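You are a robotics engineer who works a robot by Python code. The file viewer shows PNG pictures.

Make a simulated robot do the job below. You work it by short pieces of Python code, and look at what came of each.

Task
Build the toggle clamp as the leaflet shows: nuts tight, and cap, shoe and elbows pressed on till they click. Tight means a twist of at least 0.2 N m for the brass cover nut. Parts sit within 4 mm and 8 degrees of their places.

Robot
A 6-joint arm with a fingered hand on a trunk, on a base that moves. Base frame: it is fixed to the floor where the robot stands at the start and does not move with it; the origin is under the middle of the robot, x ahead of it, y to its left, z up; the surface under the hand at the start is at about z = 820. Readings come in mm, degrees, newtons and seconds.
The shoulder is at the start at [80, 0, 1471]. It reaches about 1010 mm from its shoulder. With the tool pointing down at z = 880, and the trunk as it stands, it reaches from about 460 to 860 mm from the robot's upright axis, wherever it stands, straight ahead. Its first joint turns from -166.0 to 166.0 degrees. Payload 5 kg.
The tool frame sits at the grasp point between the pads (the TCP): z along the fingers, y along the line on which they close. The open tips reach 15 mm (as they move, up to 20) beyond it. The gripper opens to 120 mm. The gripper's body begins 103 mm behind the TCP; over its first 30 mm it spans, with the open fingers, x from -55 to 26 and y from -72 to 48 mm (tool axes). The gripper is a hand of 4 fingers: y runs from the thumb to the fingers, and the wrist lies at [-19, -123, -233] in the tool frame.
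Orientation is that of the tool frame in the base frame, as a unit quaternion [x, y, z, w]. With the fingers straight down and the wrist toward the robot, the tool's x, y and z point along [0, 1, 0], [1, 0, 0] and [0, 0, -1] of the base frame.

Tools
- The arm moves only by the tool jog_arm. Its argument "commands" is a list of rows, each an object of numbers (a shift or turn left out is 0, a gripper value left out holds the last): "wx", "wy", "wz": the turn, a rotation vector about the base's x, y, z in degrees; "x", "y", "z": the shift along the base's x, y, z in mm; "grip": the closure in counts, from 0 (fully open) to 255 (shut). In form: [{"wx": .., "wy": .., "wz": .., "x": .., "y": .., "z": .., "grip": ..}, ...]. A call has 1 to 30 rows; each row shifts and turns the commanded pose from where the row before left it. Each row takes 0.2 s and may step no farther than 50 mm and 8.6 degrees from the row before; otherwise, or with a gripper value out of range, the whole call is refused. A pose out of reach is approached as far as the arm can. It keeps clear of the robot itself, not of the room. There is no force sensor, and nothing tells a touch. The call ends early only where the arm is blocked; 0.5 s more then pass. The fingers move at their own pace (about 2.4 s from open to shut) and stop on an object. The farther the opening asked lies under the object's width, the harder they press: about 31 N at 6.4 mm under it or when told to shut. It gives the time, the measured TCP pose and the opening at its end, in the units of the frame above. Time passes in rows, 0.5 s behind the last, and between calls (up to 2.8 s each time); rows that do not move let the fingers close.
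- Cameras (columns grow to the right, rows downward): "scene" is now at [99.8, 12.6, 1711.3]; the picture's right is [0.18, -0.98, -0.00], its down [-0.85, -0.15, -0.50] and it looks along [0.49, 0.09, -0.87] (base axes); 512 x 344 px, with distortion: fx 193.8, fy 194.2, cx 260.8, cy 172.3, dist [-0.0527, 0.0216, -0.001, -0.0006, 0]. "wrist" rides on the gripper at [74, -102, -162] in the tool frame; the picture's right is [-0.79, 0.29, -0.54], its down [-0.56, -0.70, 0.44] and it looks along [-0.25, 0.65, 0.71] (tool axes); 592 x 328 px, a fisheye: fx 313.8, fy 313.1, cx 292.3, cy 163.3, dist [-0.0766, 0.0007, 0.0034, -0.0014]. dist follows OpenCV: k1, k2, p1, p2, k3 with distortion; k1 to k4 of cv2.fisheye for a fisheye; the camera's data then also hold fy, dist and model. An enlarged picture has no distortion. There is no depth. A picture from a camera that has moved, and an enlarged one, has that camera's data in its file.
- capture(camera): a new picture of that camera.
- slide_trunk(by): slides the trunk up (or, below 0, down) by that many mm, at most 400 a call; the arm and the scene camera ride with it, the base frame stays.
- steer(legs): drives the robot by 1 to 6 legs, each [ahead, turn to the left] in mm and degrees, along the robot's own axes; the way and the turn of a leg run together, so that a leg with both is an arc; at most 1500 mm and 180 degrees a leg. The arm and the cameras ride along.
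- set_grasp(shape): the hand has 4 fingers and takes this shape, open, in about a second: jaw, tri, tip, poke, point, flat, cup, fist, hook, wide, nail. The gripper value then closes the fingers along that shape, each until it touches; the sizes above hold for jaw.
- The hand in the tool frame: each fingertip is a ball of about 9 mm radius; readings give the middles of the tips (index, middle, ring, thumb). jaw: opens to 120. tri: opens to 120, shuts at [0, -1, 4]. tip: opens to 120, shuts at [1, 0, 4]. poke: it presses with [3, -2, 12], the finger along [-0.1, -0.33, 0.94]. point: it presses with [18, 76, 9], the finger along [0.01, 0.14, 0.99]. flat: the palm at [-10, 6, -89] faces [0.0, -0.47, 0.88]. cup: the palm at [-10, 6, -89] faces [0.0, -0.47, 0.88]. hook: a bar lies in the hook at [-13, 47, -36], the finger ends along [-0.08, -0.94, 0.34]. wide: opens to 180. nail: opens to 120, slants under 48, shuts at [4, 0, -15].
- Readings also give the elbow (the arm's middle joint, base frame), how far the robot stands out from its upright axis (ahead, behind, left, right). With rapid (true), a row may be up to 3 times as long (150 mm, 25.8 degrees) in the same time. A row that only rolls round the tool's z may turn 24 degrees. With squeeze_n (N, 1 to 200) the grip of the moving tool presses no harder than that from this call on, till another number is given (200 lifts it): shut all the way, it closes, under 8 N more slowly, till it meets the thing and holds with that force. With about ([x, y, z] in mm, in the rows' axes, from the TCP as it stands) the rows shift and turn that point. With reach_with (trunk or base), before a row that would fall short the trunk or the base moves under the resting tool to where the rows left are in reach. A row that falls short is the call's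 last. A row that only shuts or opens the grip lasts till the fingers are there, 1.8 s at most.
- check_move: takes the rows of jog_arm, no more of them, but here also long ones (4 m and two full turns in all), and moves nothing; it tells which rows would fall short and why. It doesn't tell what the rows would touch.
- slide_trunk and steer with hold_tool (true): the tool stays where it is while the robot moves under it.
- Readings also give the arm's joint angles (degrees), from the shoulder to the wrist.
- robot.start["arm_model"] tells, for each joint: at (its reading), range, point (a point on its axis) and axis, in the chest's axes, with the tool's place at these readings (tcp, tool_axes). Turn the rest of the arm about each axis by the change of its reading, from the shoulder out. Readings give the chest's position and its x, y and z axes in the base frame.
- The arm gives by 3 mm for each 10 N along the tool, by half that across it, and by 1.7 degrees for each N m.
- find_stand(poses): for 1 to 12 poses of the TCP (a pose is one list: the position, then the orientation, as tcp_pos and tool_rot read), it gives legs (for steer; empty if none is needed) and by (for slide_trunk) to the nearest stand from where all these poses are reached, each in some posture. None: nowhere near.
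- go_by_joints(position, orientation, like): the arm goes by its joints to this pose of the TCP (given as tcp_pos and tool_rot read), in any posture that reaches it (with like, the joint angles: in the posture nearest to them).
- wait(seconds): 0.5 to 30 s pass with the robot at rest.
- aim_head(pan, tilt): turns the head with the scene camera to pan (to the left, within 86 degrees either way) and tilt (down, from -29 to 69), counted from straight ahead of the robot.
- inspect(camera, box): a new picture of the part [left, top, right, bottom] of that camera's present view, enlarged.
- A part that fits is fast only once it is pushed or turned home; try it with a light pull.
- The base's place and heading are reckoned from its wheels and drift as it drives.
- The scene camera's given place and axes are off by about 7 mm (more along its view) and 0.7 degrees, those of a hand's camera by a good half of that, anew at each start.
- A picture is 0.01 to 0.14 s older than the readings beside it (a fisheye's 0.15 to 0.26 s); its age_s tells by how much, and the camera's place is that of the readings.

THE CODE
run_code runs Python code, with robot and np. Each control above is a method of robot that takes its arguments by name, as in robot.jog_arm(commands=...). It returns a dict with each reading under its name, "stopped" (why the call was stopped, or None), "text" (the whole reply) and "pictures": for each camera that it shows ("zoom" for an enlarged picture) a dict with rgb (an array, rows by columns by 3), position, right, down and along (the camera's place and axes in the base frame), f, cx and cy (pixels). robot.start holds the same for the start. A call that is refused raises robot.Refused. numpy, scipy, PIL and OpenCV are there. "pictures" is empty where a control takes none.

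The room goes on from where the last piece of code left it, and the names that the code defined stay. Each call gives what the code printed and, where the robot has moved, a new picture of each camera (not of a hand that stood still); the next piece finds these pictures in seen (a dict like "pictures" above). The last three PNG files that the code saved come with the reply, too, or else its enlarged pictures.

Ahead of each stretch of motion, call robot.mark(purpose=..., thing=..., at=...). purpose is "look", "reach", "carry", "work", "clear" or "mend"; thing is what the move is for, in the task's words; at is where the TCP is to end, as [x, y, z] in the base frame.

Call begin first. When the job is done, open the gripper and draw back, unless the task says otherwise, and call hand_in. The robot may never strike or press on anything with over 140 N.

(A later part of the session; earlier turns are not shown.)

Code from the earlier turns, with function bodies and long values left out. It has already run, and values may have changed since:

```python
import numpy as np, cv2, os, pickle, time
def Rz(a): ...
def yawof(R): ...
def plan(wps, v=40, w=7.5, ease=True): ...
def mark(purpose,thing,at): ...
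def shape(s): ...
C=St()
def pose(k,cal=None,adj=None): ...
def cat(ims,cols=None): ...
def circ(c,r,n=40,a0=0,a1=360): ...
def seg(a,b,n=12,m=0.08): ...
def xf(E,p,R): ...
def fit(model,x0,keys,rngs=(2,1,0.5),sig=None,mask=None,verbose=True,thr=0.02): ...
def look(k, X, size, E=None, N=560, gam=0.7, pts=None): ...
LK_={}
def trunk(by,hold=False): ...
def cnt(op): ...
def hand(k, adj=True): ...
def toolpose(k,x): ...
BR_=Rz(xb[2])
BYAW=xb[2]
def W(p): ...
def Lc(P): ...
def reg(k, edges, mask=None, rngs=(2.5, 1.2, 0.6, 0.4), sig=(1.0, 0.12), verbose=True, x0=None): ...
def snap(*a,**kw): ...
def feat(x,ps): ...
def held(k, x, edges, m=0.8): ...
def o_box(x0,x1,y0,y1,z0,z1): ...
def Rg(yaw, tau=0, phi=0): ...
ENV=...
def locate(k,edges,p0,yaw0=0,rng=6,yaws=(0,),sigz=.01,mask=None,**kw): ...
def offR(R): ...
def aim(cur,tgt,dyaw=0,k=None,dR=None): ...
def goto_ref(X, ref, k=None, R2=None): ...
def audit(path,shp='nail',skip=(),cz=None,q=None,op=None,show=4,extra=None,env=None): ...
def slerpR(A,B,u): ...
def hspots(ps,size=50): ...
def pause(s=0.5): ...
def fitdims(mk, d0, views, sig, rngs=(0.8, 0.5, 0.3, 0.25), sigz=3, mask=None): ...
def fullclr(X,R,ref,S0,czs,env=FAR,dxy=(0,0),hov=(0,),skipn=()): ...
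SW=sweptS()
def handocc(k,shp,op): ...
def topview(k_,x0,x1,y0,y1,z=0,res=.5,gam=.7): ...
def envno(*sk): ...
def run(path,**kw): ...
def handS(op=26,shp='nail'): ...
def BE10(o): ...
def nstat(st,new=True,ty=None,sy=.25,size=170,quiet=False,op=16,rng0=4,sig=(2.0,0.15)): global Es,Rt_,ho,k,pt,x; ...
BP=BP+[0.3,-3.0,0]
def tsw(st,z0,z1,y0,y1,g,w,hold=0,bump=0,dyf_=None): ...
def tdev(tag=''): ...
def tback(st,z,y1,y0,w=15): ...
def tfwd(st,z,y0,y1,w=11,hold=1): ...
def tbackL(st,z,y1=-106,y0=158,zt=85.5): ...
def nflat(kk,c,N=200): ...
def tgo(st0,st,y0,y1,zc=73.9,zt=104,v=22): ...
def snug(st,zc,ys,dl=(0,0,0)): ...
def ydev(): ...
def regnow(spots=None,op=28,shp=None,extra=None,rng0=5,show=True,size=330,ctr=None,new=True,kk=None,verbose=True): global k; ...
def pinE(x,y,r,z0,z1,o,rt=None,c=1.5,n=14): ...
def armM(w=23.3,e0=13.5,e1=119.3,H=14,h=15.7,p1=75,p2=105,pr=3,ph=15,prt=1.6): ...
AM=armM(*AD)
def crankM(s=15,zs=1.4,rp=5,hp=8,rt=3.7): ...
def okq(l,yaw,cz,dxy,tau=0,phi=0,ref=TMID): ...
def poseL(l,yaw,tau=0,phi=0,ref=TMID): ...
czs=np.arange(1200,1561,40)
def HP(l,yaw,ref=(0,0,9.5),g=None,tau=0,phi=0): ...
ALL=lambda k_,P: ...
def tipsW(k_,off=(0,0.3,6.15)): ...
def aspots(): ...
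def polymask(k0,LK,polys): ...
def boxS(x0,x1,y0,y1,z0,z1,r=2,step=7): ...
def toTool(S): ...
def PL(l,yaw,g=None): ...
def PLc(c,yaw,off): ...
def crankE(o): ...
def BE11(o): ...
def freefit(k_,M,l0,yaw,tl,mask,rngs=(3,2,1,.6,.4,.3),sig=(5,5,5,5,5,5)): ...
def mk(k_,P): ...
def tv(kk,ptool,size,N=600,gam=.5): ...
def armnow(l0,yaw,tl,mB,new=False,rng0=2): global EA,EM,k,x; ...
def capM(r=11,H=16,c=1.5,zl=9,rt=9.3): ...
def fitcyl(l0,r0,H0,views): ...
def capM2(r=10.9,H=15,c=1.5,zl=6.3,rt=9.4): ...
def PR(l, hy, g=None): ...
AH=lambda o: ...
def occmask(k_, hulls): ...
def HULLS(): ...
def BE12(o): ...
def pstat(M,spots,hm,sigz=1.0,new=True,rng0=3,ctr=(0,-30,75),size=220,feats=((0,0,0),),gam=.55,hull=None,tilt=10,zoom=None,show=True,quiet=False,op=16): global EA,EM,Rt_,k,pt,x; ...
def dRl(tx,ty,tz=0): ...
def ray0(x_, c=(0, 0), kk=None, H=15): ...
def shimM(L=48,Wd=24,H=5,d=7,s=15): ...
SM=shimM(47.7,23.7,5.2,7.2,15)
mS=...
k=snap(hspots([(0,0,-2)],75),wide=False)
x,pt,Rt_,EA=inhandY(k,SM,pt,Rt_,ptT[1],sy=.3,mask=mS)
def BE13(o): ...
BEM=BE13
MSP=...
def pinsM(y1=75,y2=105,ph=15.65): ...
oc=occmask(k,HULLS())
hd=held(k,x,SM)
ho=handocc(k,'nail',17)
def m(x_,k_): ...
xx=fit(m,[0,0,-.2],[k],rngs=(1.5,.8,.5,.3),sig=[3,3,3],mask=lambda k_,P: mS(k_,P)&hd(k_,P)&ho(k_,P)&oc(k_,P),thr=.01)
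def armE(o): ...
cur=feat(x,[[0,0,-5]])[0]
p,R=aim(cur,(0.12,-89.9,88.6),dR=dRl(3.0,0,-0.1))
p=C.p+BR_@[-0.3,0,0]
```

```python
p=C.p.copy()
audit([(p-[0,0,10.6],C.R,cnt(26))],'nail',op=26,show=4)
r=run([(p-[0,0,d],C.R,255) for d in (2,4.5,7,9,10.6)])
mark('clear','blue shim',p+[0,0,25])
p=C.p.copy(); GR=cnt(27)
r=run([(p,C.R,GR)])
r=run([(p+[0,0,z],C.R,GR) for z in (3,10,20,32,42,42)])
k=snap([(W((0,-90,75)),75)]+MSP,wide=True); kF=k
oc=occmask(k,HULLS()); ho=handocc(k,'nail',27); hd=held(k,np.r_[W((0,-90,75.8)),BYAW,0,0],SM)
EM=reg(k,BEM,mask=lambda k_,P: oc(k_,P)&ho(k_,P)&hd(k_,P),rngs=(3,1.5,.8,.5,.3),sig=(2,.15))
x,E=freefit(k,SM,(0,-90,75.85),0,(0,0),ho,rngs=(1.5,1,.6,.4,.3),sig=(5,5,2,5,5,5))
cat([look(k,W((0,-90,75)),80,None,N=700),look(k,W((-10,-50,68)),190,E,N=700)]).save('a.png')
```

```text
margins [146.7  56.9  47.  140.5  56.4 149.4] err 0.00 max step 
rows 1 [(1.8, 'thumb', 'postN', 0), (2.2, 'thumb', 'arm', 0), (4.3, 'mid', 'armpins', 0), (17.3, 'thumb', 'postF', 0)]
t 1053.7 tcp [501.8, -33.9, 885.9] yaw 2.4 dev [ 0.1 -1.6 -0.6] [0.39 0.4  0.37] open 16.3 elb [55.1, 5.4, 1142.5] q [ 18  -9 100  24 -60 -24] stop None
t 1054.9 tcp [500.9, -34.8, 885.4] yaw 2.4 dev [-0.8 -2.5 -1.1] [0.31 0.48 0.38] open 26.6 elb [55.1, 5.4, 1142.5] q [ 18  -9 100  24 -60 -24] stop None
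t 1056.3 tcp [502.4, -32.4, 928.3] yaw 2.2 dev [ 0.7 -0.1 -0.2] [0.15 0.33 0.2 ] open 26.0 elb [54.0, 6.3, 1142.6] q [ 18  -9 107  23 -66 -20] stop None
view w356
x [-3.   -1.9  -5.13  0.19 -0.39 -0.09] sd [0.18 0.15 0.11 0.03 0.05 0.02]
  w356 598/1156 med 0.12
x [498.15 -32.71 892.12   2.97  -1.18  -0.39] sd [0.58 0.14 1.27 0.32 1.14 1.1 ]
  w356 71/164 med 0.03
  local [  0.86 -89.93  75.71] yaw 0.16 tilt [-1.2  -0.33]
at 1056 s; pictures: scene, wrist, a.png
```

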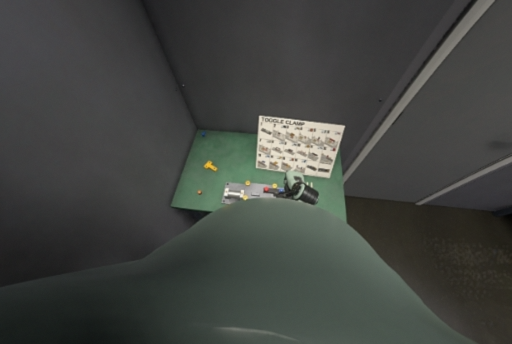

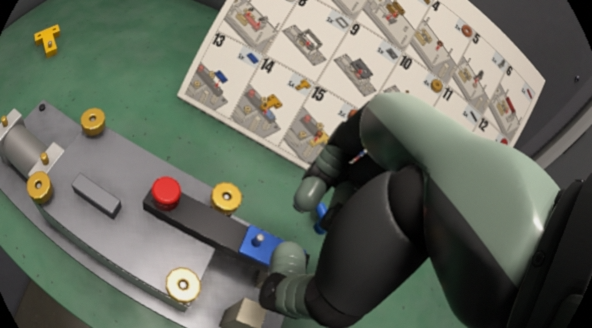

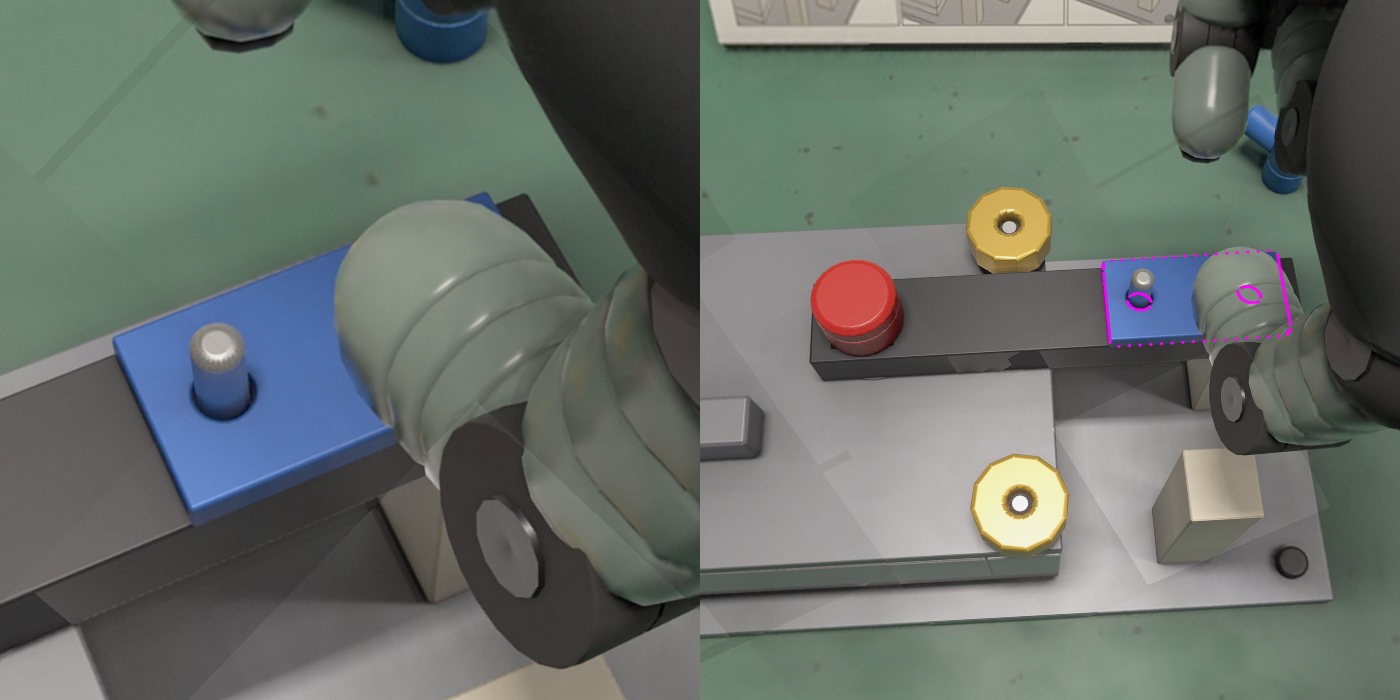

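```python
XT0=W((140,345,8))
cat([look(kk,XT0,105,None,N=800) for kk in ('w327','w349')]).save('a.png')
cat([topview('w327',100,190,290,390,z=12,res=.125)]).save('b.png')
```

```text
at 1056 s; pictures: a.png, b.png
```

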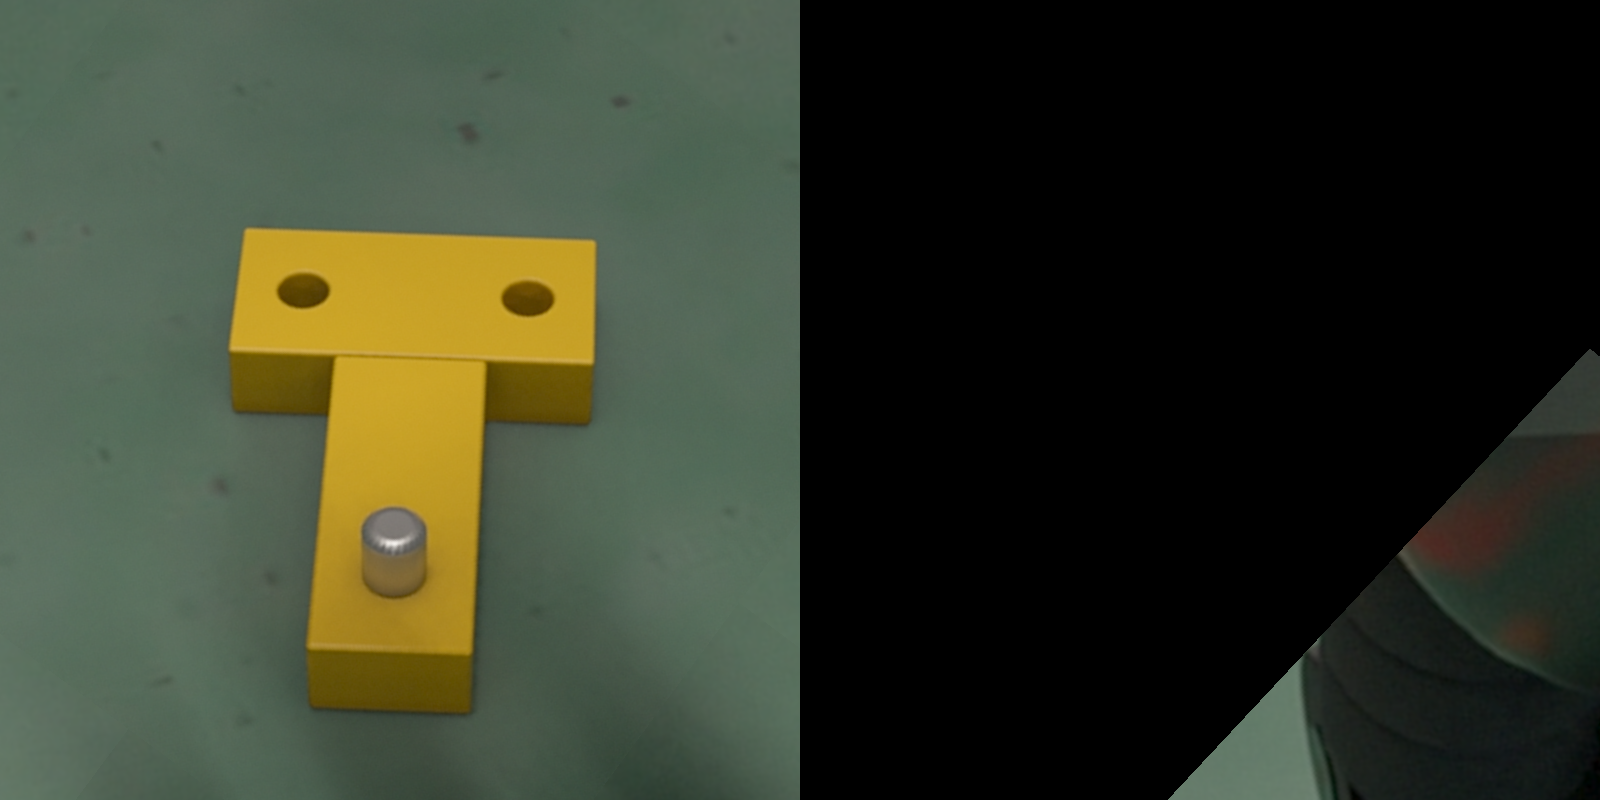

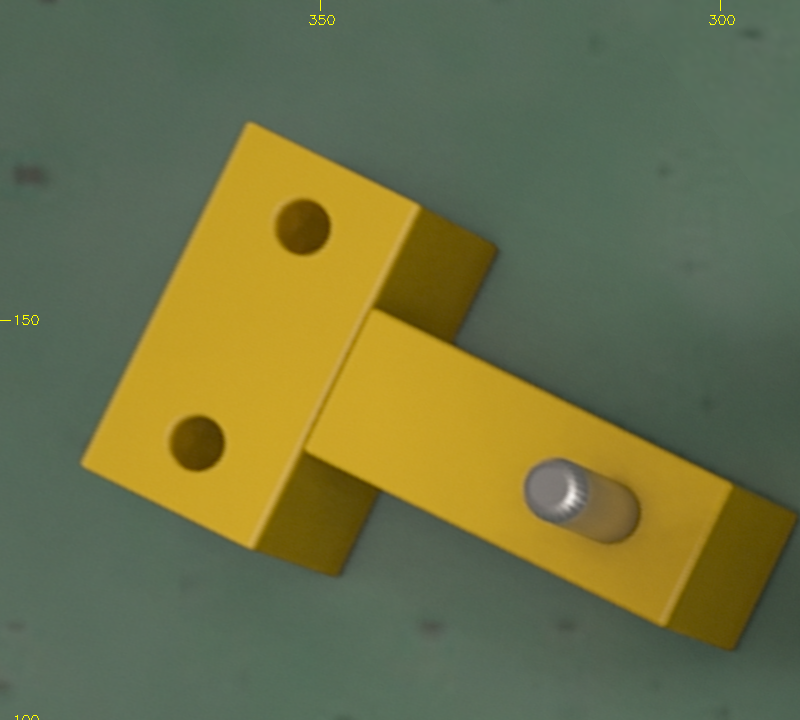

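```python
def teeM(L=47.7,Wb=23.8,H=12,ls=62.4,ws=19.8,d=7,xp=50,rp=4,hp=9,rt=2.6):
    b=.12
    V=[(Wb/2-b,-L/2+b),(Wb/2-b,L/2-b),(-Wb/2+b,L/2-b),(-Wb/2+b,ws/2-b),(-ls+b,ws/2-b),(-ls+b,-ws/2+b),(-Wb/2+b,-ws/2+b),(-Wb/2+b,-L/2+b)]
    def f(o):
        E=[]; n=len(V); vis=[]
        for i in range(n):
            a,c=np.array(V[i]),np.array(V[(i+1)%n]); nn=np.array([c[1]-a[1],a[0]-c[0]]); vis.append((o[:2]-a)@nn>0)
        for i in range(n):
            a,c=V[i],V[(i+1)%n]; m_=max(6,int(np.hypot(a[0]-c[0],a[1]-c[1])/2.5))
            E.append(seg([*a,-b],[*c,-b],m_))
            if i in (0,1,4,7): E.append(seg([*a,-H+b],[*c,-H+b],m_) if vis[i] else seg([*a,-b],[*c,-b],m_,.12))
            elif i in (3,5):
                a2,c2=(( -Wb/2-14,a[1]),c) if i==3 else (a,(-Wb/2-14,a[1]))
                E.append(seg([*a2,-H+b],[*c2,-H+b],m_) if vis[i] else seg([*a,-b],[*c,-b],m_,.12))
            if i not in (3,6): E.append(seg([*a,-1],[*a,-H+1],5,.1) if vis[i]!=vis[i-1] else seg([*a,-b],[*c,-b],5,.2))
        E+=[circ([0,s_*15,-.1],d/2,20) for s_ in (1,-1)]+pinE(-xp,0,rp,0,hp,o,rt)
        return E
    return f
xs={}
for kk in ('w327','w307','w341','w320'):
    try: x_,xt,E=locate(kk,teeM(),W((148.1,358.75,12)),BYAW+63.9,rng=5,yaws=(-1,0,1),mask=ALL); xs[kk]=x_
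    except Exception as e: print(kk,e)
xs={kk:xs[kk] for kk in ('w327','w307') if kk in xs}
m,x0,sg,ks=fitdims(teeM,[47.7,23.8,12,62.4,19.8,7,50,4,9,2.6],xs,[.2,.5,1,1,.5,.5,1,.5,1,.5],sigz=1.)
xx=fit(m,x0,ks,rngs=(.8,.5,.3,.25),sig=sg,mask=ALL,thr=.01); TD=xx[:10]; print(TD.round(2),[(Lc(xx[10+4*i:13+4*i]).round(1).tolist(),round(xx[13+4*i]-BYAW,1)) for i in range(len(ks))])
cat([look(kk,XT0,100,m(xx,kk),N=700) for i,kk in enumerate(ks)]).save('a.png')
czs=np.arange(1200,1561,40); print(czs)
for nm,l,yw in (('pickX',(132,326,11),-26),('placeX',(-36,-90,87),-90),('placeXup',(-36,-90,115),-90),('pickL',(137,336,11),64),('placeL',(-25,-90,87),0),('placeLup',(-25,-90,115),0),('shoe',(-28,357,12),25),('shoe pl',(-50,-90,99),0),('shoe pl',(-50,-90,99),-40),('shoe pl',(-50,-90,99),40)):
    print('%9s'%nm,yw,''.join('#' if okq(l,yw,cz,(0,0))[0] else '.' for cz in czs),okq(l,yw,1551,(0,0))[1].round())
```

```text
x [623.12 423.04 828.41  66.76   0.    -0.  ] sd [0.04 0.05 0.01 0.06 0.   0.  ]
  w327 262/288 med 0.11
  local [148.06 359.14  12.  ] yaw 63.95 tool [-58.44 182.78 130.36]
x [621.46 420.13 828.41  66.52  -0.    -0.  ] sd [0.05 0.05 0.01 0.07 0.   0.  ]
  w307 267/288 med 0.09
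  local [146.25 356.32  12.  ] yaw 63.70 tool [122.18 302.11 102.51]
x [622.37 421.52 828.41  66.56  -0.    -0.  ] sd [0.1  0.11 0.01 0.14 0.   0.  ]
  w341 287/288 med 0.18
  local [147.23 357.66  12.  ] yaw 63.75 tool [277.55 269.47  94.68]
x [623.93 420.11 828.41  66.13  -0.     0.  ] sd [0.08 0.08 0.01 0.12 0.   0.  ]
  w320 287/288 med 0.15
  local [148.71 356.17  12.  ] yaw 63.31 tool [187.17 213.71  66.34]
Traceback (most recent call last):
  File "code490", line 25, in <module>
    xx=fit(m,x0,ks,rngs=(.8,.5,.3,.25),sig=sg,mask=ALL,thr=.01); TD=xx[:10]; print(TD.round(2),[(Lc(xx[10+4*i:13+4*i]).round(1).tolist(),round(xx[13+4*i]-BYAW,1)) for i in range(len(ks))])
ValueError: operands could not be broadcast together with shapes (286,2) (288,2)
at 1056 s; pictures: none, as the robot has not moved
```

```python
def teeM(L=47.7,Wb=23.8,H=12,ls=62.4,ws=19.8,d=7,xp=50,rp=4,hp=9,rt=2.6):
    b=.12; NS=[19,9,6,20,8,20,6,9]
    V=[(Wb/2-b,-L/2+b),(Wb/2-b,L/2-b),(-Wb/2+b,L/2-b),(-Wb/2+b,ws/2-b),(-ls+b,ws/2-b),(-ls+b,-ws/2+b),(-Wb/2+b,-ws/2+b),(-Wb/2+b,-L/2+b)]
    def f(o):
        E=[]; n=len(V); vis=[]
        for i in range(n):
            a,c=np.array(V[i]),np.array(V[(i+1)%n]); nn=np.array([c[1]-a[1],a[0]-c[0]]); vis.append((o[:2]-a)@nn>0)
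        for i in range(n):
            a,c=V[i],V[(i+1)%n]; m_=NS[i]
            E.append(seg([*a,-b],[*c,-b],m_))
            if i in (0,1,4,7): E.append(seg([*a,-H+b],[*c,-H+b],m_) if vis[i] else seg([*a,-b],[*c,-b],m_,.12))
            elif i in (3,5):
                a2,c2=(( -Wb/2-14,a[1]),c) if i==3 else (a,(-Wb/2-14,a[1]))
                E.append(seg([*a2,-H+b],[*c2,-H+b],m_) if vis[i] else seg([*a,-b],[*c,-b],m_,.12))
            if i not in (3,6): E.append(seg([*a,-1],[*a,-H+1],5,.1) if vis[i]!=vis[i-1] else seg([*a,-b],[*c,-b],5,.2))
        E+=[circ([0,s_*15,-.1],d/2,20) for s_ in (1,-1)]+pinE(-xp,0,rp,0,hp,o,rt)
        return E
    return f
m,x0,sg,ks=fitdims(teeM,[47.7,23.8,12,62.4,19.8,7,50,4,9,2.6],xs,[.2,.5,1,1,.5,.5,1,.5,1,.5],sigz=1.)
xx=fit(m,x0,ks,rngs=(.8,.5,.3,.25),sig=sg,mask=ALL,thr=.01); TD=xx[:10]; print(TD.round(2),[(Lc(xx[10+4*i:13+4*i]).round(1).tolist(),round(xx[13+4*i]-BYAW,1)) for i in range(len(ks))])
cat([look(kk,XT0,100,m(xx,kk),N=700) for i,kk in enumerate(ks)]).save('a.png')
czs=np.arange(1200,1561,40); print(czs)
for nm,l,yw in (('pickX',(132,326,11),-26),('placeX',(-36,-90,87),-90),('placeXup',(-36,-90,115),-90),('pickL',(137,336,11),64),('placeL',(-25,-90,87),0),('placeLup',(-25,-90,115),0),('shoe',(-28,357,12),25),('shoe pl',(-50,-90,99),0),('shoe pl',(-50,-90,99),-40),('shoe pl',(-50,-90,99),40)):
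    print('%9s'%nm,yw,''.join('#' if okq(l,yw,cz,(0,0))[0] else '.' for cz in czs),okq(l,yw,1551,(0,0))[1].round())
```

```text
x [ 48.01  24.22  11.75  61.97  20.13   6.77  49.91   3.95   9.45   2.6  622.81 421.61 829.6   66.59 622.05 420.62 827.78  66.53] sd [0.09 0.08 0.09 0.13 0.05 0.07 0.13 0.05 0.11 0.07 0.2  0.52 0.53 0.04 0.58 0.48 0.5  0.06]
  w327 286/292 med 0.03; w307 288/292 med 0.03
[48.01 24.22 11.75 61.97 20.13  6.77 49.91  3.95  9.45  2.6 ] [([147.7, 357.7, 13.2], np.float64(63.8)), ([146.9, 356.8, 11.4], np.float64(63.7))]
[1200 1240 1280 1320 1360 1400 1440 1480 1520 1560]
    pickX -26 #########. [-46.  47.   9. -46. -50.  97.]
   placeX -90 .......### [ -14.   -1.   98.  -37. -102.   95.]
 placeXup -90 ........## [ -14.   -1.  102.  -38. -106.   92.]
    pickL 64 #########. [-29.  44.  15.  40. -34. -67.]
   placeL 0 ..######## [ 12. -14. 110.  10. -61. -17.]
 placeLup 0 ...####### [ 12. -14. 115.  10. -65. -16.]
     shoe 25 ########## [-51.   9.  73. -18. -49.  31.]
  shoe pl 0 ....##.... [ 13. -17. 115.  11. -62. -18.]
  shoe pl -40 ....###... [ -6. -16. 114. -26. -71.  45.]
  shoe pl 40 ....###### [ 24.  -8. 107.  34. -84. -66.]
at 1056 s; pictures: a.png
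```

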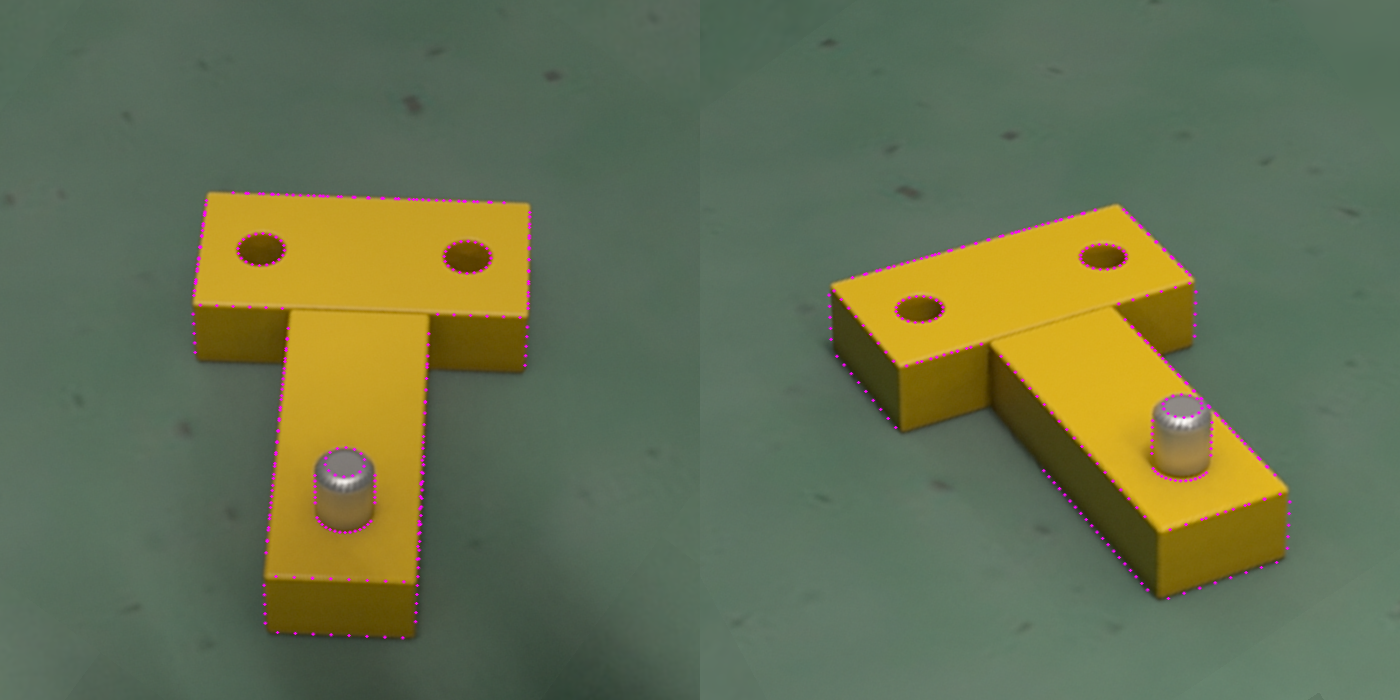

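```python
TM=teeM(48,24.1,11.9,62,20.05,6.8,49.95,3.95,9.3,2.6); TC=np.array([147.8,358.2,12]); TY=63.85
ENV['shimon']=o_box(-12,12,-114,-66,70,75.85)
print(fullclr(C.p+offR(C.R),C.R,np.zeros(3),SW,(),env=ENV))
for cz in (1495,1505,1515): print(cz,[okq(l,yw,cz,(0,0))[1].round().tolist() for l,yw in (((132,326,11),-26),((-36,-90,115),-90),((-36,-90,87),-90))])
TG=TC+Rz(TY)@[-36.5,0,0]; print(TG)
GT=cnt(32); TREF=np.array([0.5,0.6,9.8])
wps=[HP((20,20,135),-6,TREF,GT),HP((100,250,120),-21,TREF,GT),HP((TG[0],TG[1],78),TY-90,TREF,GT)]
pa=plan(wps,35,8); audit(pa,'tri',op=32,show=4); audit(pa[:8],'tri',op=110,show=3)
```

```text
(8.6, None, [(8.6, 'sweep', 'armpins'), (14.8, 'sweep', 'shimon'), (16.0, 'thumb', 'postN')], None)
1495 [[-46.0, 36.0, 41.0, -38.0, -66.0, 81.0], [-14.0, 0.0, 111.0, -40.0, -113.0, 86.0], [-14.0, -0.0, 107.0, -39.0, -110.0, 89.0]]
1505 [[-46.0, 37.0, 37.0, -38.0, -64.0, 83.0], [-14.0, 0.0, 109.0, -40.0, -112.0, 87.0], [-14.0, -1.0, 105.0, -38.0, -108.0, 90.0]]
1515 [[-46.0, 38.0, 32.0, -39.0, -62.0, 85.0], [-14.0, -0.0, 108.0, -39.0, -111.0, 88.0], [-14.0, -1.0, 104.0, -38.0, -107.0, 91.0]]
[131.71 325.44  12.  ]
margins [118.2  55.7  34.2 127.   37.2  92.4] err 0.02 max step [ 8.9  5.6 11.7  9.7  3.5 11. ]
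rows 15 [(17.2, 'thumb', 'armpins', 0), (22.5, 'thumb', 'shimon', 0), (27.5, 'thumb', 'arm', 0), (29.3, 'thumb', 'postN', 0)]
margins [132.   55.7  34.2 138.7  39.6 128.1] err 0.01 max step [ 8.9  3.7  4.7  9.7  3.5 11. ]
rows 8 [(22.7, 'thumb', 'postN', 0), (29.5, 'thumb', 'nutNR', 0), (36.8, 'thumb', 'sNR', 0)]
at 1056 s; pictures: none, as the robot has not moved
```

```python
mark('reach','yellow T',W((TG[0],TG[1],10.5)))
p0=C.p.copy(); r=run([(p0+BR_@[2,8,8],C.R,C.g),(p0+BR_@[5,25,16],slerpR(C.R,Rg(BYAW-3),.4),C.g)])
shape('tri'); SHP='tri'
pa=plan(wps,35,8); r=run(pa)
r=trunk(-38)
pause(.5)
print(C.r['fingertips'],C.r['opening'])
k=snap([(W((138,338,8)),105),(W((360,443,12)),60),(W((-28,357,8)),45)],wide=True); kT2=k
ho=handocc(k,'tri',32)
x,xt,E=locate(k,TM,W(TC),BYAW+TY,rng=5,yaws=(-1,0,1),mask=ho,sigz=1.5)
cat([look(k,W((138,338,8)),110,E,N=700,pts=tipsW(k)),look(k,W((360,443,12)),60,None,N=700)]).save('a.png')
```

```text
t 1057.2 tcp [505.9, -8.5, 944.7] yaw 1.4 dev [ 0.4 -1.4  0.2] [0.7  0.29 0.29] open 26.0 elb [48.5, 1.0, 1143.8] q [ 10 -10 111  14 -66 -11] stop None
tri 115.4 [[10.1, 68.0, 3.9], [-12.8, 64.0, 5.6], [-32.7, -8.6, -65.0], [1.8, -68.8, 3.0]]
t 1061.7 tcp [611.5, 389.6, 901.9] yaw -23.1 dev [ 2.   1.2 -1.7] [ 0.83 -0.01  0.24] open 30.1 elb [258.8, 184.9, 1233.0] q [-46  34  46 -36 -68  79] stop None
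t 1062.7 tcp [609.3, 388.0, 865.8] yaw -23.1 dev [-0.2 -0.4  0.2] [ 0.83 -0.01  0.24] open 30.1 elb [258.2, 184.4, 1197.6] q [-46  34  46 -36 -68  79] stop None
chest [-3.8, -1.5, 1513.6] -37.5
t 1063.2 tcp [609.5, 388.1, 865.4] yaw -23.1 dev [ 0.  -0.3 -0.2] [ 0.83 -0.01  0.24] open 30.1 elb [258.2, 184.4, 1197.6] q [-46  34  46 -36 -68  79] stop None
[[10.9, 25.7, 5.0], [-10.8, 25.1, 4.4], [-33.4, -8.0, -64.7], [-1.1, -25.8, 3.9]] 30.1
view w357
x [623.4  421.94 828.56  66.33   0.    -0.  ] sd [0.11 0.1  0.27 0.07 0.   0.  ]
  w357 202/292 med 0.04
  local [148.28 358.02  12.15] yaw 63.52 tool [35.57 -0.62 37.29]
at 1063 s; pictures: scene, wrist, a.png
```

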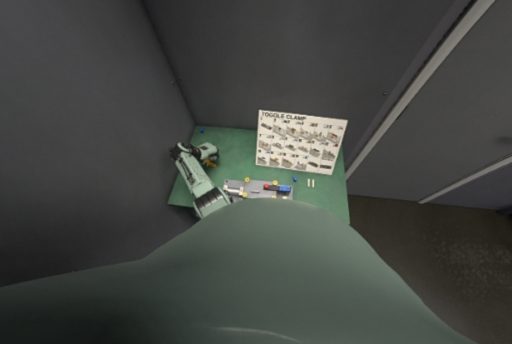

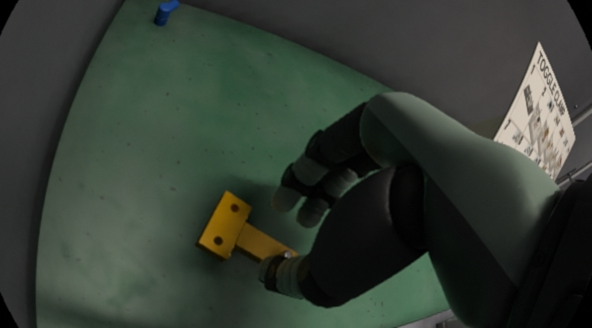

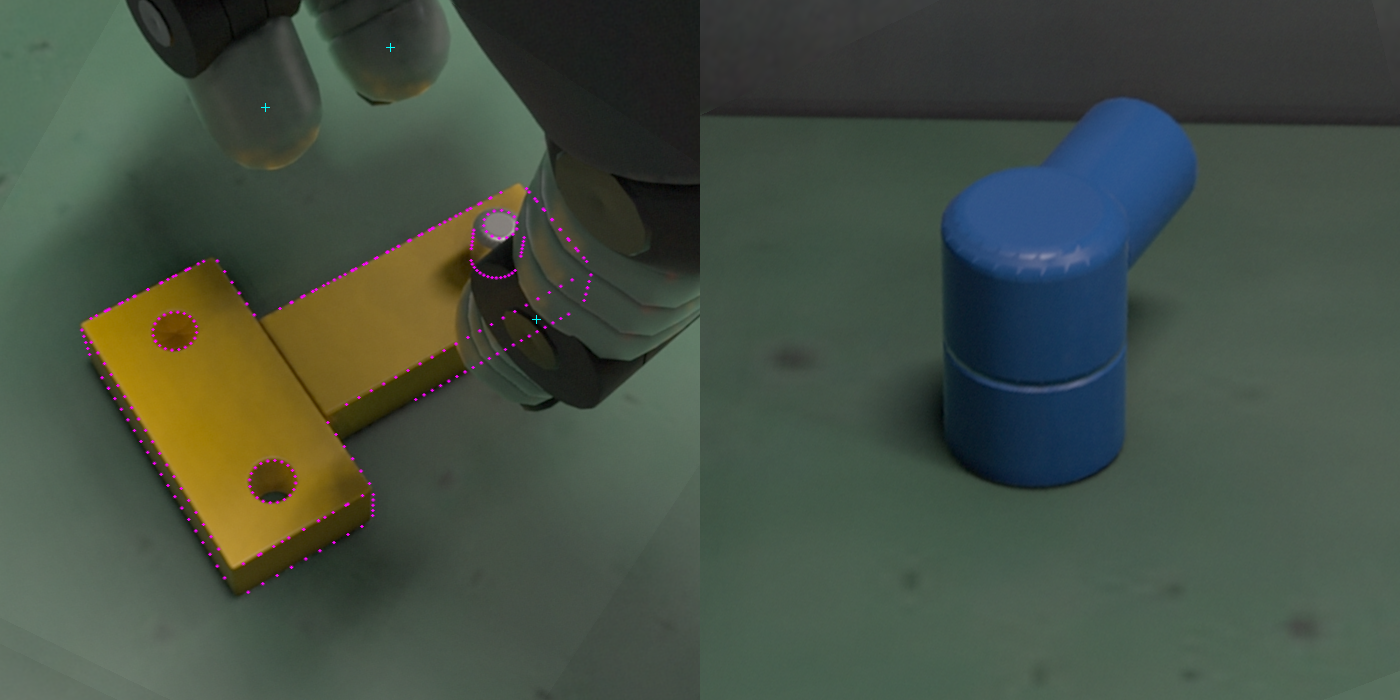

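```python
p,R=goto_ref(x[:3],np.array([37,0.3,9.0]),k,Rz(x[3]-90-yawof(hand(k)[1]))@C.R)
r=run([(p+[0,0,z],R,GT) for z in (21,12,5,1,0,0,0)])
k=snap([(W((138,338,8)),105),(W((131,325,8)),60)],wide=False); ho=handocc(k,'tri',32)
x,xt,E=locate(k,TM,x[:3],x[3],rng=3,mask=ho,sigz=1.5); tp=tipsW(k); print([(Rz(-x[3])@(v-x[:3])).round(1).tolist() for v in tp])
cat([look(k,W((136,334,8)),100,E,N=800,pts=tp)]).save('a.png')
```

```text
t 1064.7 tcp [608.6, 389.2, 837.4] yaw -23.7 dev [0.8 1.2 0.1] [ 0.83 -0.01  0.25] open 30.1 elb [270.8, 195.8, 1210.6] q [-46  37  36 -38 -63  84] stop None
view w358
x [623.03 422.39 828.52  66.3   -0.    -0.  ] sd [0.07 0.08 0.16 0.06 0.   0.  ]
  w358 225/292 med 0.03
  local [147.93 358.49  12.11] yaw 63.48 tool [36.83  0.17  9.27]
[[-25.9, -25.8, -2.4], [-47.6, -25.3, -2.0], [-71.1, 7.4, 67.0], [-37.9, 25.6, -1.1]]
at 1065 s; pictures: scene, wrist, a.png
```

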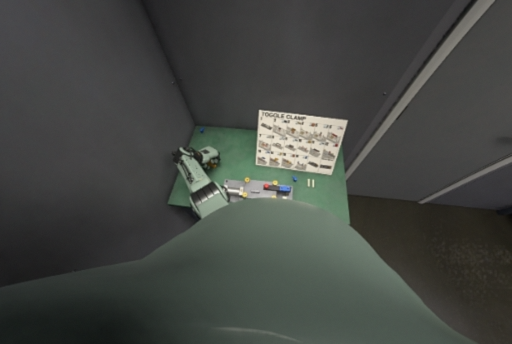

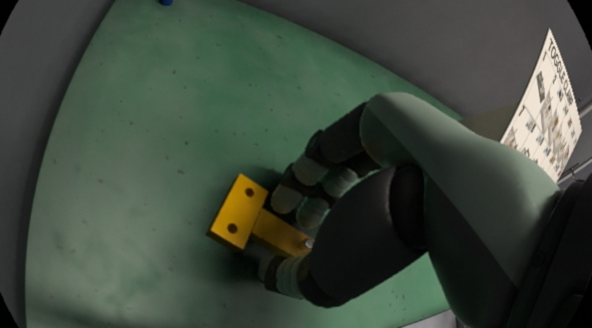

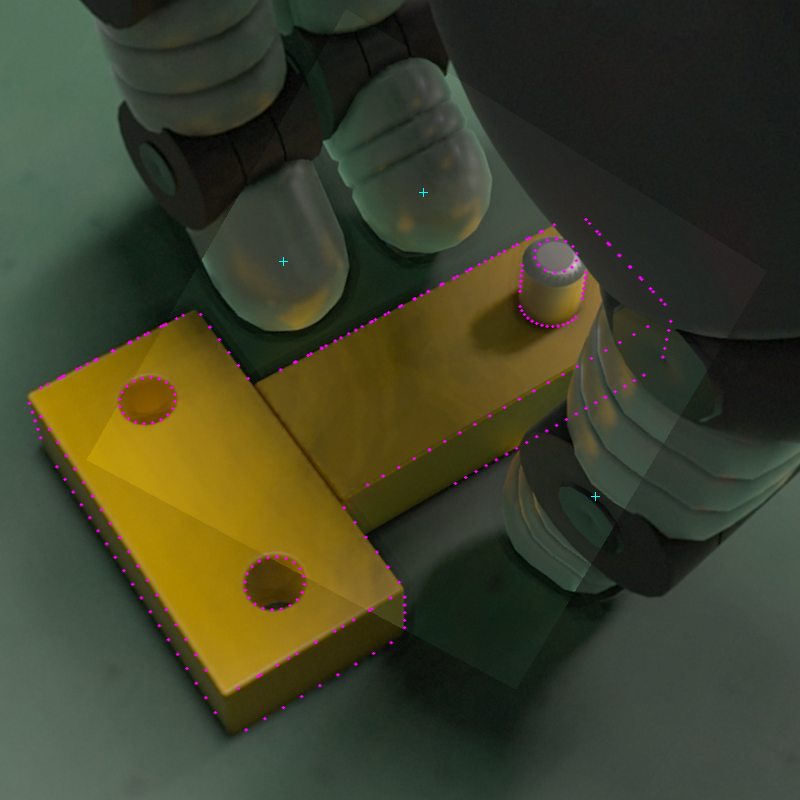

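```python
GH=cnt(11); p=C.p.copy(); xT=x.copy(); ptT,RtT=toolpose(k,x)
r=run([(p,C.R,GH)]*2,squeeze_n=12); print(C.r['fingertips'],C.r['opening'])
mark('carry','yellow T',W((-36,-90,87)))
r=run([(p+[0,0,z],C.R,GH) for z in (3,9,17,27,36,36)]); print(C.r['fingertips'],C.r['opening'])
pt,Rt_=ptT.copy(),RtT.copy()
def tspots(): return hspots([(-22,0,-4)],105)+hspots([(0,0,-4)],60)
k=snap(tspots(),wide=False)
X=hand(k)[0]+hand(k)[1]@(pt+Rt_@[-24,0,-4])
im=look(k,X,100,None,N=800); LT=LK_[k]; cat([im]).save('a.png')
```

```text
t 1066.2 tcp [608.6, 389.1, 837.0] yaw -23.7 dev [ 0.8  1.1 -0.3] [ 0.83 -0.01  0.25] open 17.7 elb [270.8, 195.8, 1210.6] q [-46  37  36 -38 -63  84] stop None
[[11.1, 17.5, 4.0], [-11.2, 17.6, 3.8], [-33.3, -6.4, -73.6], [0.0, -16.3, 2.5]] 17.7
t 1067.7 tcp [608.4, 388.4, 873.3] yaw -23.7 dev [ 0.6  0.4 -0. ] [ 0.83 -0.01  0.25] open 9.1 elb [257.4, 180.3, 1196.7] q [-46  33  48 -36 -70  78] stop None
[[10.3, 14.0, 4.7], [-10.5, 14.2, 4.8], [-32.9, -8.5, -65.7], [-0.2, -15.7, 2.7]] 9.1
view w359
at 1068 s; pictures: scene, wrist, a.png
```

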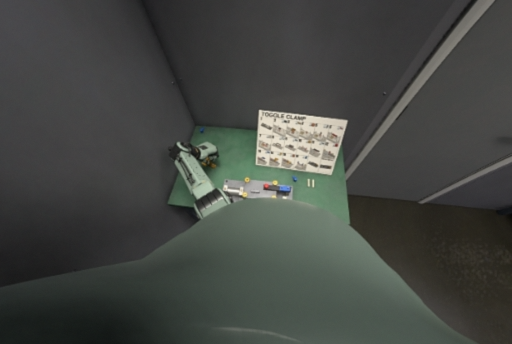

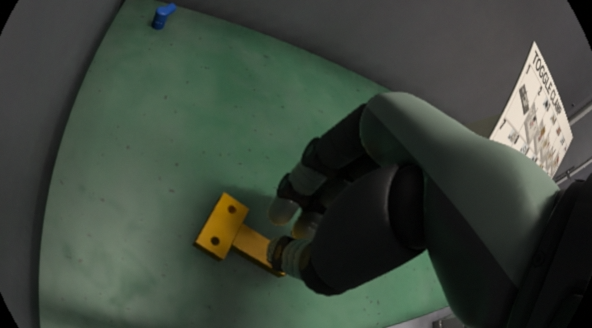

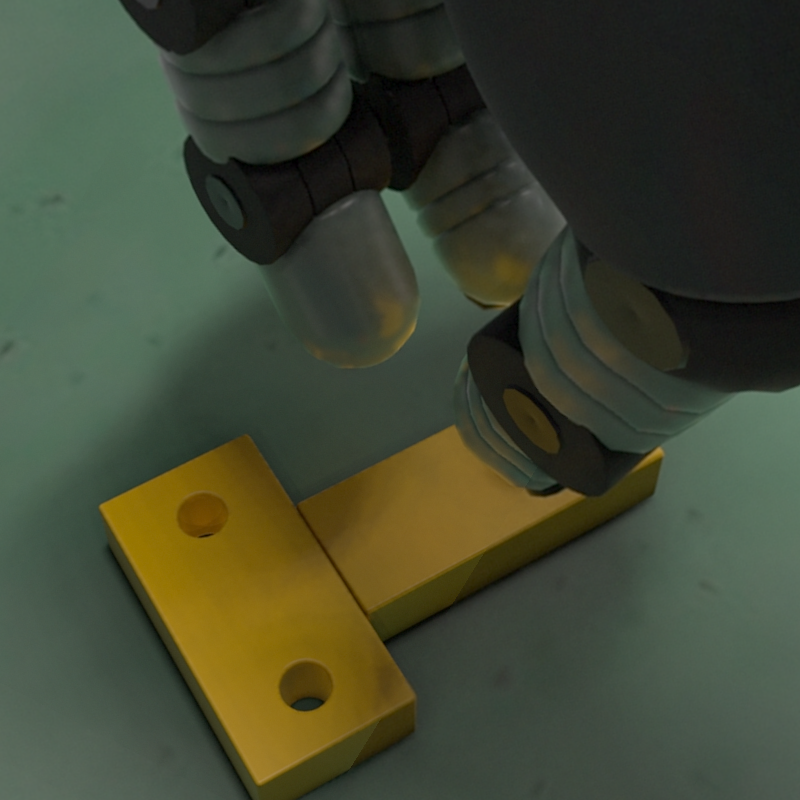

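```python
mark('mend','yellow T',W((138,338,0)))
ho=handocc(k,'tri',10)
x,xt,E=locate(k,TM,xT[:3],xT[3],rng=4,yaws=(-2,0,2),mask=ho,sigz=1.); xT=x.copy()
print(fullclr(C.p+offR(C.R),C.R,np.zeros(3),SW,(),env=envno('T')), Lc(C.p))
NT=np.array([26.4,-2.0,1.0]); GN=cnt(27)
R2=Rg(x[3]-90,0,2.3); p,R=goto_ref(x[:3]-[0,0,12],NT,k,R2)
print(p-C.p); print(fullclr(x[:3]-[0,0,12],R2,NT,handS(27,'nail'),(1513.6,),env=envno('T','table')))
for z in (76,100): print(fullclr(W((0,-90,z)),Rg(BYAW-90,0,2.3),NT,handS(24,'nail'),(1513.6,),env=ENV))
```

```text
x [623.74 421.56 830.27  64.74  -0.    -0.  ] sd [0.1  0.09 0.24 0.07 0.   0.  ]
  w359 193/292 med 0.04
  local [148.6  357.63  13.86] yaw 61.93 tool [36.    0.49 43.37]
(37.5, None, [(37.5, 'thumb', 'table'), (43.3, 'cam', 'lwall'), (71.2, 'tsweep', 'shoe')], None) [131.03 324.85  56.94]
[  5.78   8.48 -54.18]
(-99, None, [(30.1, 'cam', 'lwall'), (97.9, 'ring', 'base'), (100.0, 'thumb', 'shoe')], None)
(4.4, 1513.6, [(4.4, 'thumb', 'shimon'), (8.1, 'thumb', 'arm'), (10.0, 'thumb', 'armpins')], array([ -15.,    1.,   98.,  -40., -104.,   93.]))
(20.3, 1513.6, [(20.3, 'thumb', 'armpins'), (25.1, 'thumb', 'shimon'), (30.0, 'thumb', 'arm')], array([ -15.,    1.,  102.,  -40., -107.,   91.]))
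at 1068 s; pictures: none, as the robot has not moved
```

```python
print(fullclr(x[:3]-[0,0,14],R2,NT,handS(27,'nail'),(1488.6,),env=envno('T','table')))
for z in (76,100,125): print(fullclr(W((0,-90,z)),Rg(BYAW-90,0,2.3),NT,handS(24,'nail'),(1488.6,),env=ENV))
shape('nail'); SHP='nail'
p1=p+[0,0,25+24]
r=run([(C.p+(p1-C.p)*.5,slerpR(C.R,R,.5),GN),(p1,R,GN),(p1,R,GN)])
print(C.r['opening'])
r=trunk(-25); pause(.5)
print(C.r['fingertips'],C.r['opening'])
k=snap([(W((138,338,8)),105)],wide=False); ho=handocc(k,'nail',27)
x,xt,E=locate(k,TM,xT[:3],xT[3],rng=4,mask=ho,sigz=1.5)
cat([look(k,W((138,338,8)),110,E,N=700,pts=tipsW(k))]).save('a.png')
```

```text
(30.1, 1488.6, [(30.1, 'cam', 'lwall'), (97.3, 'ring', 'base'), (99.4, 'thumb', 'shoe')], array([-47.,  43.,  23., -44., -60.,  92.]))
(4.4, 1488.6, [(4.4, 'thumb', 'shimon'), (8.1, 'thumb', 'arm'), (10.0, 'thumb', 'armpins')], array([ -15.,    1.,  102.,  -41., -107.,   91.]))
(20.3, 1488.6, [(20.3, 'thumb', 'armpins'), (25.1, 'thumb', 'shimon'), (30.0, 'thumb', 'arm')], array([ -15.,    1.,  106.,  -41., -110.,   88.]))
(-99, None, [(41.7, 'thumb', 'armpins'), (49.4, 'thumb', 'shimon'), (52.5, 'thumb', 'postN')], None)
nail 112.0 [[1.0, 66.7, 3.9], [-11.3, -5.7, -53.0], [-32.5, -7.6, -65.2], [0.0, -68.8, 3.1]]
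t 1069.8 tcp [613.3, 396.6, 868.3] yaw -25.0 dev [-0.3  0.1  0.2] [ 0.58 -0.07  0.26] open 63.7 elb [264.3, 201.2, 1210.5] q [-47  36  41 -40 -68  84] stop None
63.7
t 1070.8 tcp [614.7, 396.7, 843.6] yaw -25.0 dev [1.1 0.2 0.5] [ 0.58 -0.07  0.26] open 29.6 elb [264.4, 199.6, 1182.9] q [-47  37  41 -40 -68  84] stop None
chest [-3.8, 0.2, 1488.4] -25.299999999999955
t 1071.4 tcp [614.8, 396.9, 843.4] yaw -25.0 dev [1.2 0.4 0.3] [ 0.58 -0.07  0.26] open 26.1 elb [264.4, 199.6, 1182.9] q [-47  37  41 -40 -68  84] stop None
[[3.7, 21.9, -15.8], [-12.0, -4.2, -55.9], [-32.9, -8.3, -65.9], [2.9, -22.8, -15.9]] 26.1
view w360
x [623.31 422.26 828.75  64.77  -0.    -0.  ] sd [0.11 0.12 0.24 0.07 0.   0.  ]
  w360 197/292 med 0.04
  local [148.2  358.35  12.34] yaw 61.96 tool [26.65 -3.11 14.91]
at 1071 s; pictures: scene, wrist, a.png
```

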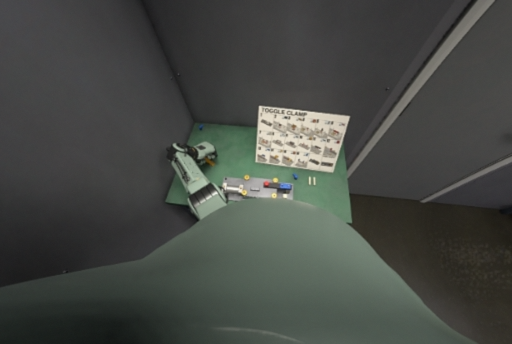

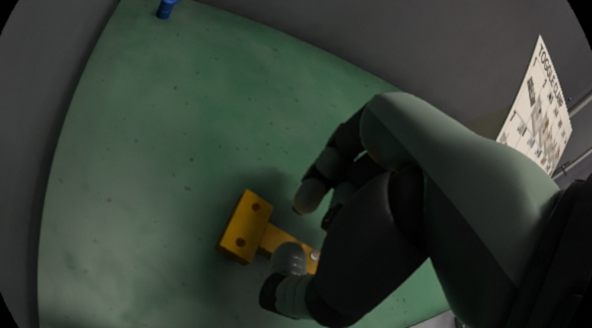

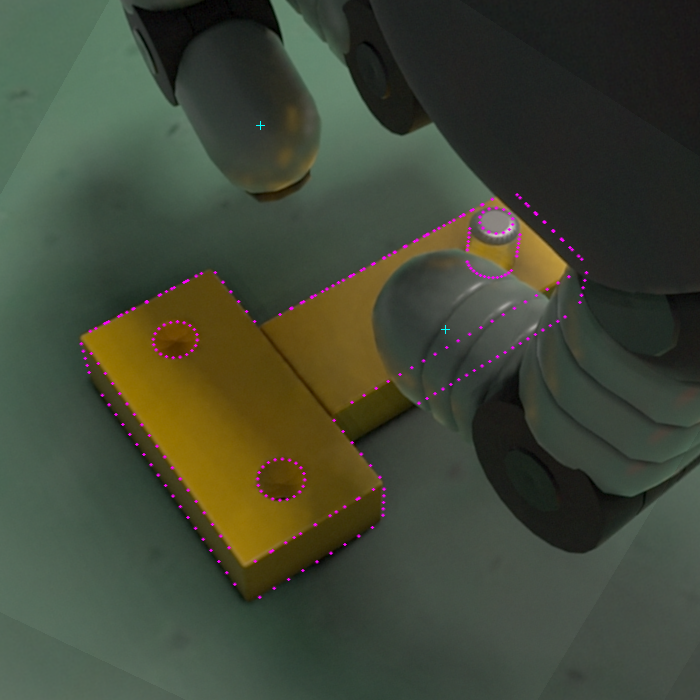

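```python
GN=cnt(30)
p,R=goto_ref(x[:3],np.array([26.6,-1.8,-14.0]),k)
r=run([(p+[0,0,z],R,GN) for z in (22,14,7,2,0,0,0)])
print(C.r['fingertips'],C.r['opening'])
k=snap([(W((138,338,8)),105)],wide=False); ho=handocc(k,'nail',30)
x,xt,E=locate(k,TM,x[:3],x[3],rng=3,mask=ho,sigz=1.5)
cat([look(k,W((138,338,8)),100,E,N=800,pts=tipsW(k))]).save('a.png')
```

```text
t 1072.8 tcp [613.9, 397.7, 816.1] yaw -25.0 dev [0.4 0.8 1.9] [ 0.58 -0.07  0.26] open 29.2 elb [277.6, 216.3, 1205.8] q [-47  41  27 -43 -61  91] stop None
[[3.9, 24.3, -14.8], [-12.0, -4.2, -55.9], [-33.0, -7.5, -65.5], [3.0, -24.5, -15.5]] 29.2
view w361
x [624.62 422.38 828.77  64.71  -0.    -0.  ] sd [0.11 0.12 0.21 0.1  0.   0.  ]
  w361 182/292 med 0.04
  local [149.52 358.4   12.36] yaw 61.90 tool [ 27.03  -0.94 -13.26]
at 1073 s; pictures: scene, wrist, a.png
```

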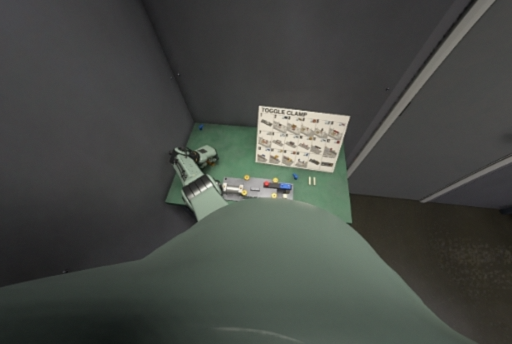

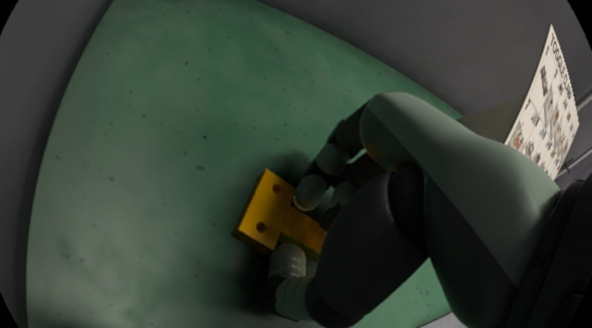

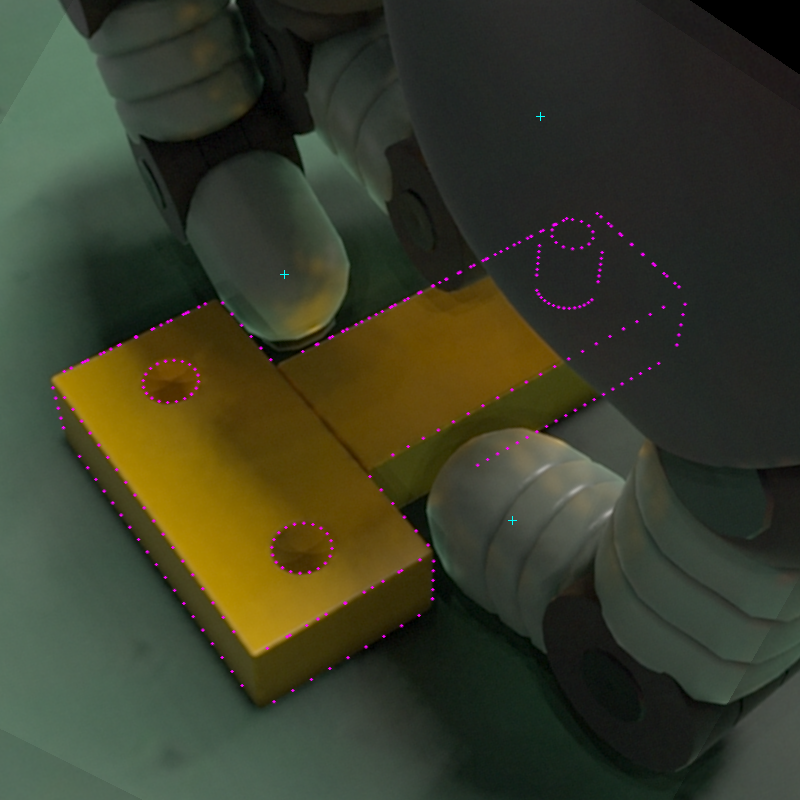

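```python
p=C.p+[0,0,.6]; xT=x.copy(); ptT,RtT=toolpose(k,x)
r=run([(p,C.R,255)]*2,squeeze_n=9); print(C.r['fingertips'],C.r['opening'])
mark('carry','yellow T',W((-23,-90,76)))
r=run([(p+[0,0,z],C.R,255) for z in (3,8,14,20,20)]); print(C.r['fingertips'],C.r['opening'])
pt,Rt_=ptT.copy(),RtT.copy()
k=snap(tspots(),wide=False)
X=hand(k)[0]+hand(k)[1]@(pt+Rt_@[-18,0,-4])
im=look(k,X,95,None,N=800); LT=LK_[k]; cat([im]).save('a.png')
```

```text
t 1074.5 tcp [613.8, 397.8, 815.9] yaw -25.0 dev [0.3 0.9 1.1] [ 0.58 -0.07  0.26] open 14.7 elb [277.6, 216.3, 1205.8] q [-47  41  27 -43 -61  91] stop None
[[4.9, 15.4, -14.5], [-12.5, -4.7, -65.3], [-33.5, -6.5, -74.0], [3.5, -19.7, -17.4]] 14.7
t 1075.9 tcp [613.9, 398.4, 833.9] yaw -25.0 dev [ 0.4  1.5 -0.9] [ 0.58 -0.07  0.26] open 14.3 elb [269.0, 200.2, 1188.8] q [-47  37  38 -40 -67  86] stop None
[[4.9, 15.4, -14.5], [-12.3, -1.9, -69.3], [-32.3, -4.7, -78.5], [2.3, -18.4, -17.6]] 14.3
view w362
at 1076 s; pictures: scene, wrist, a.png
```

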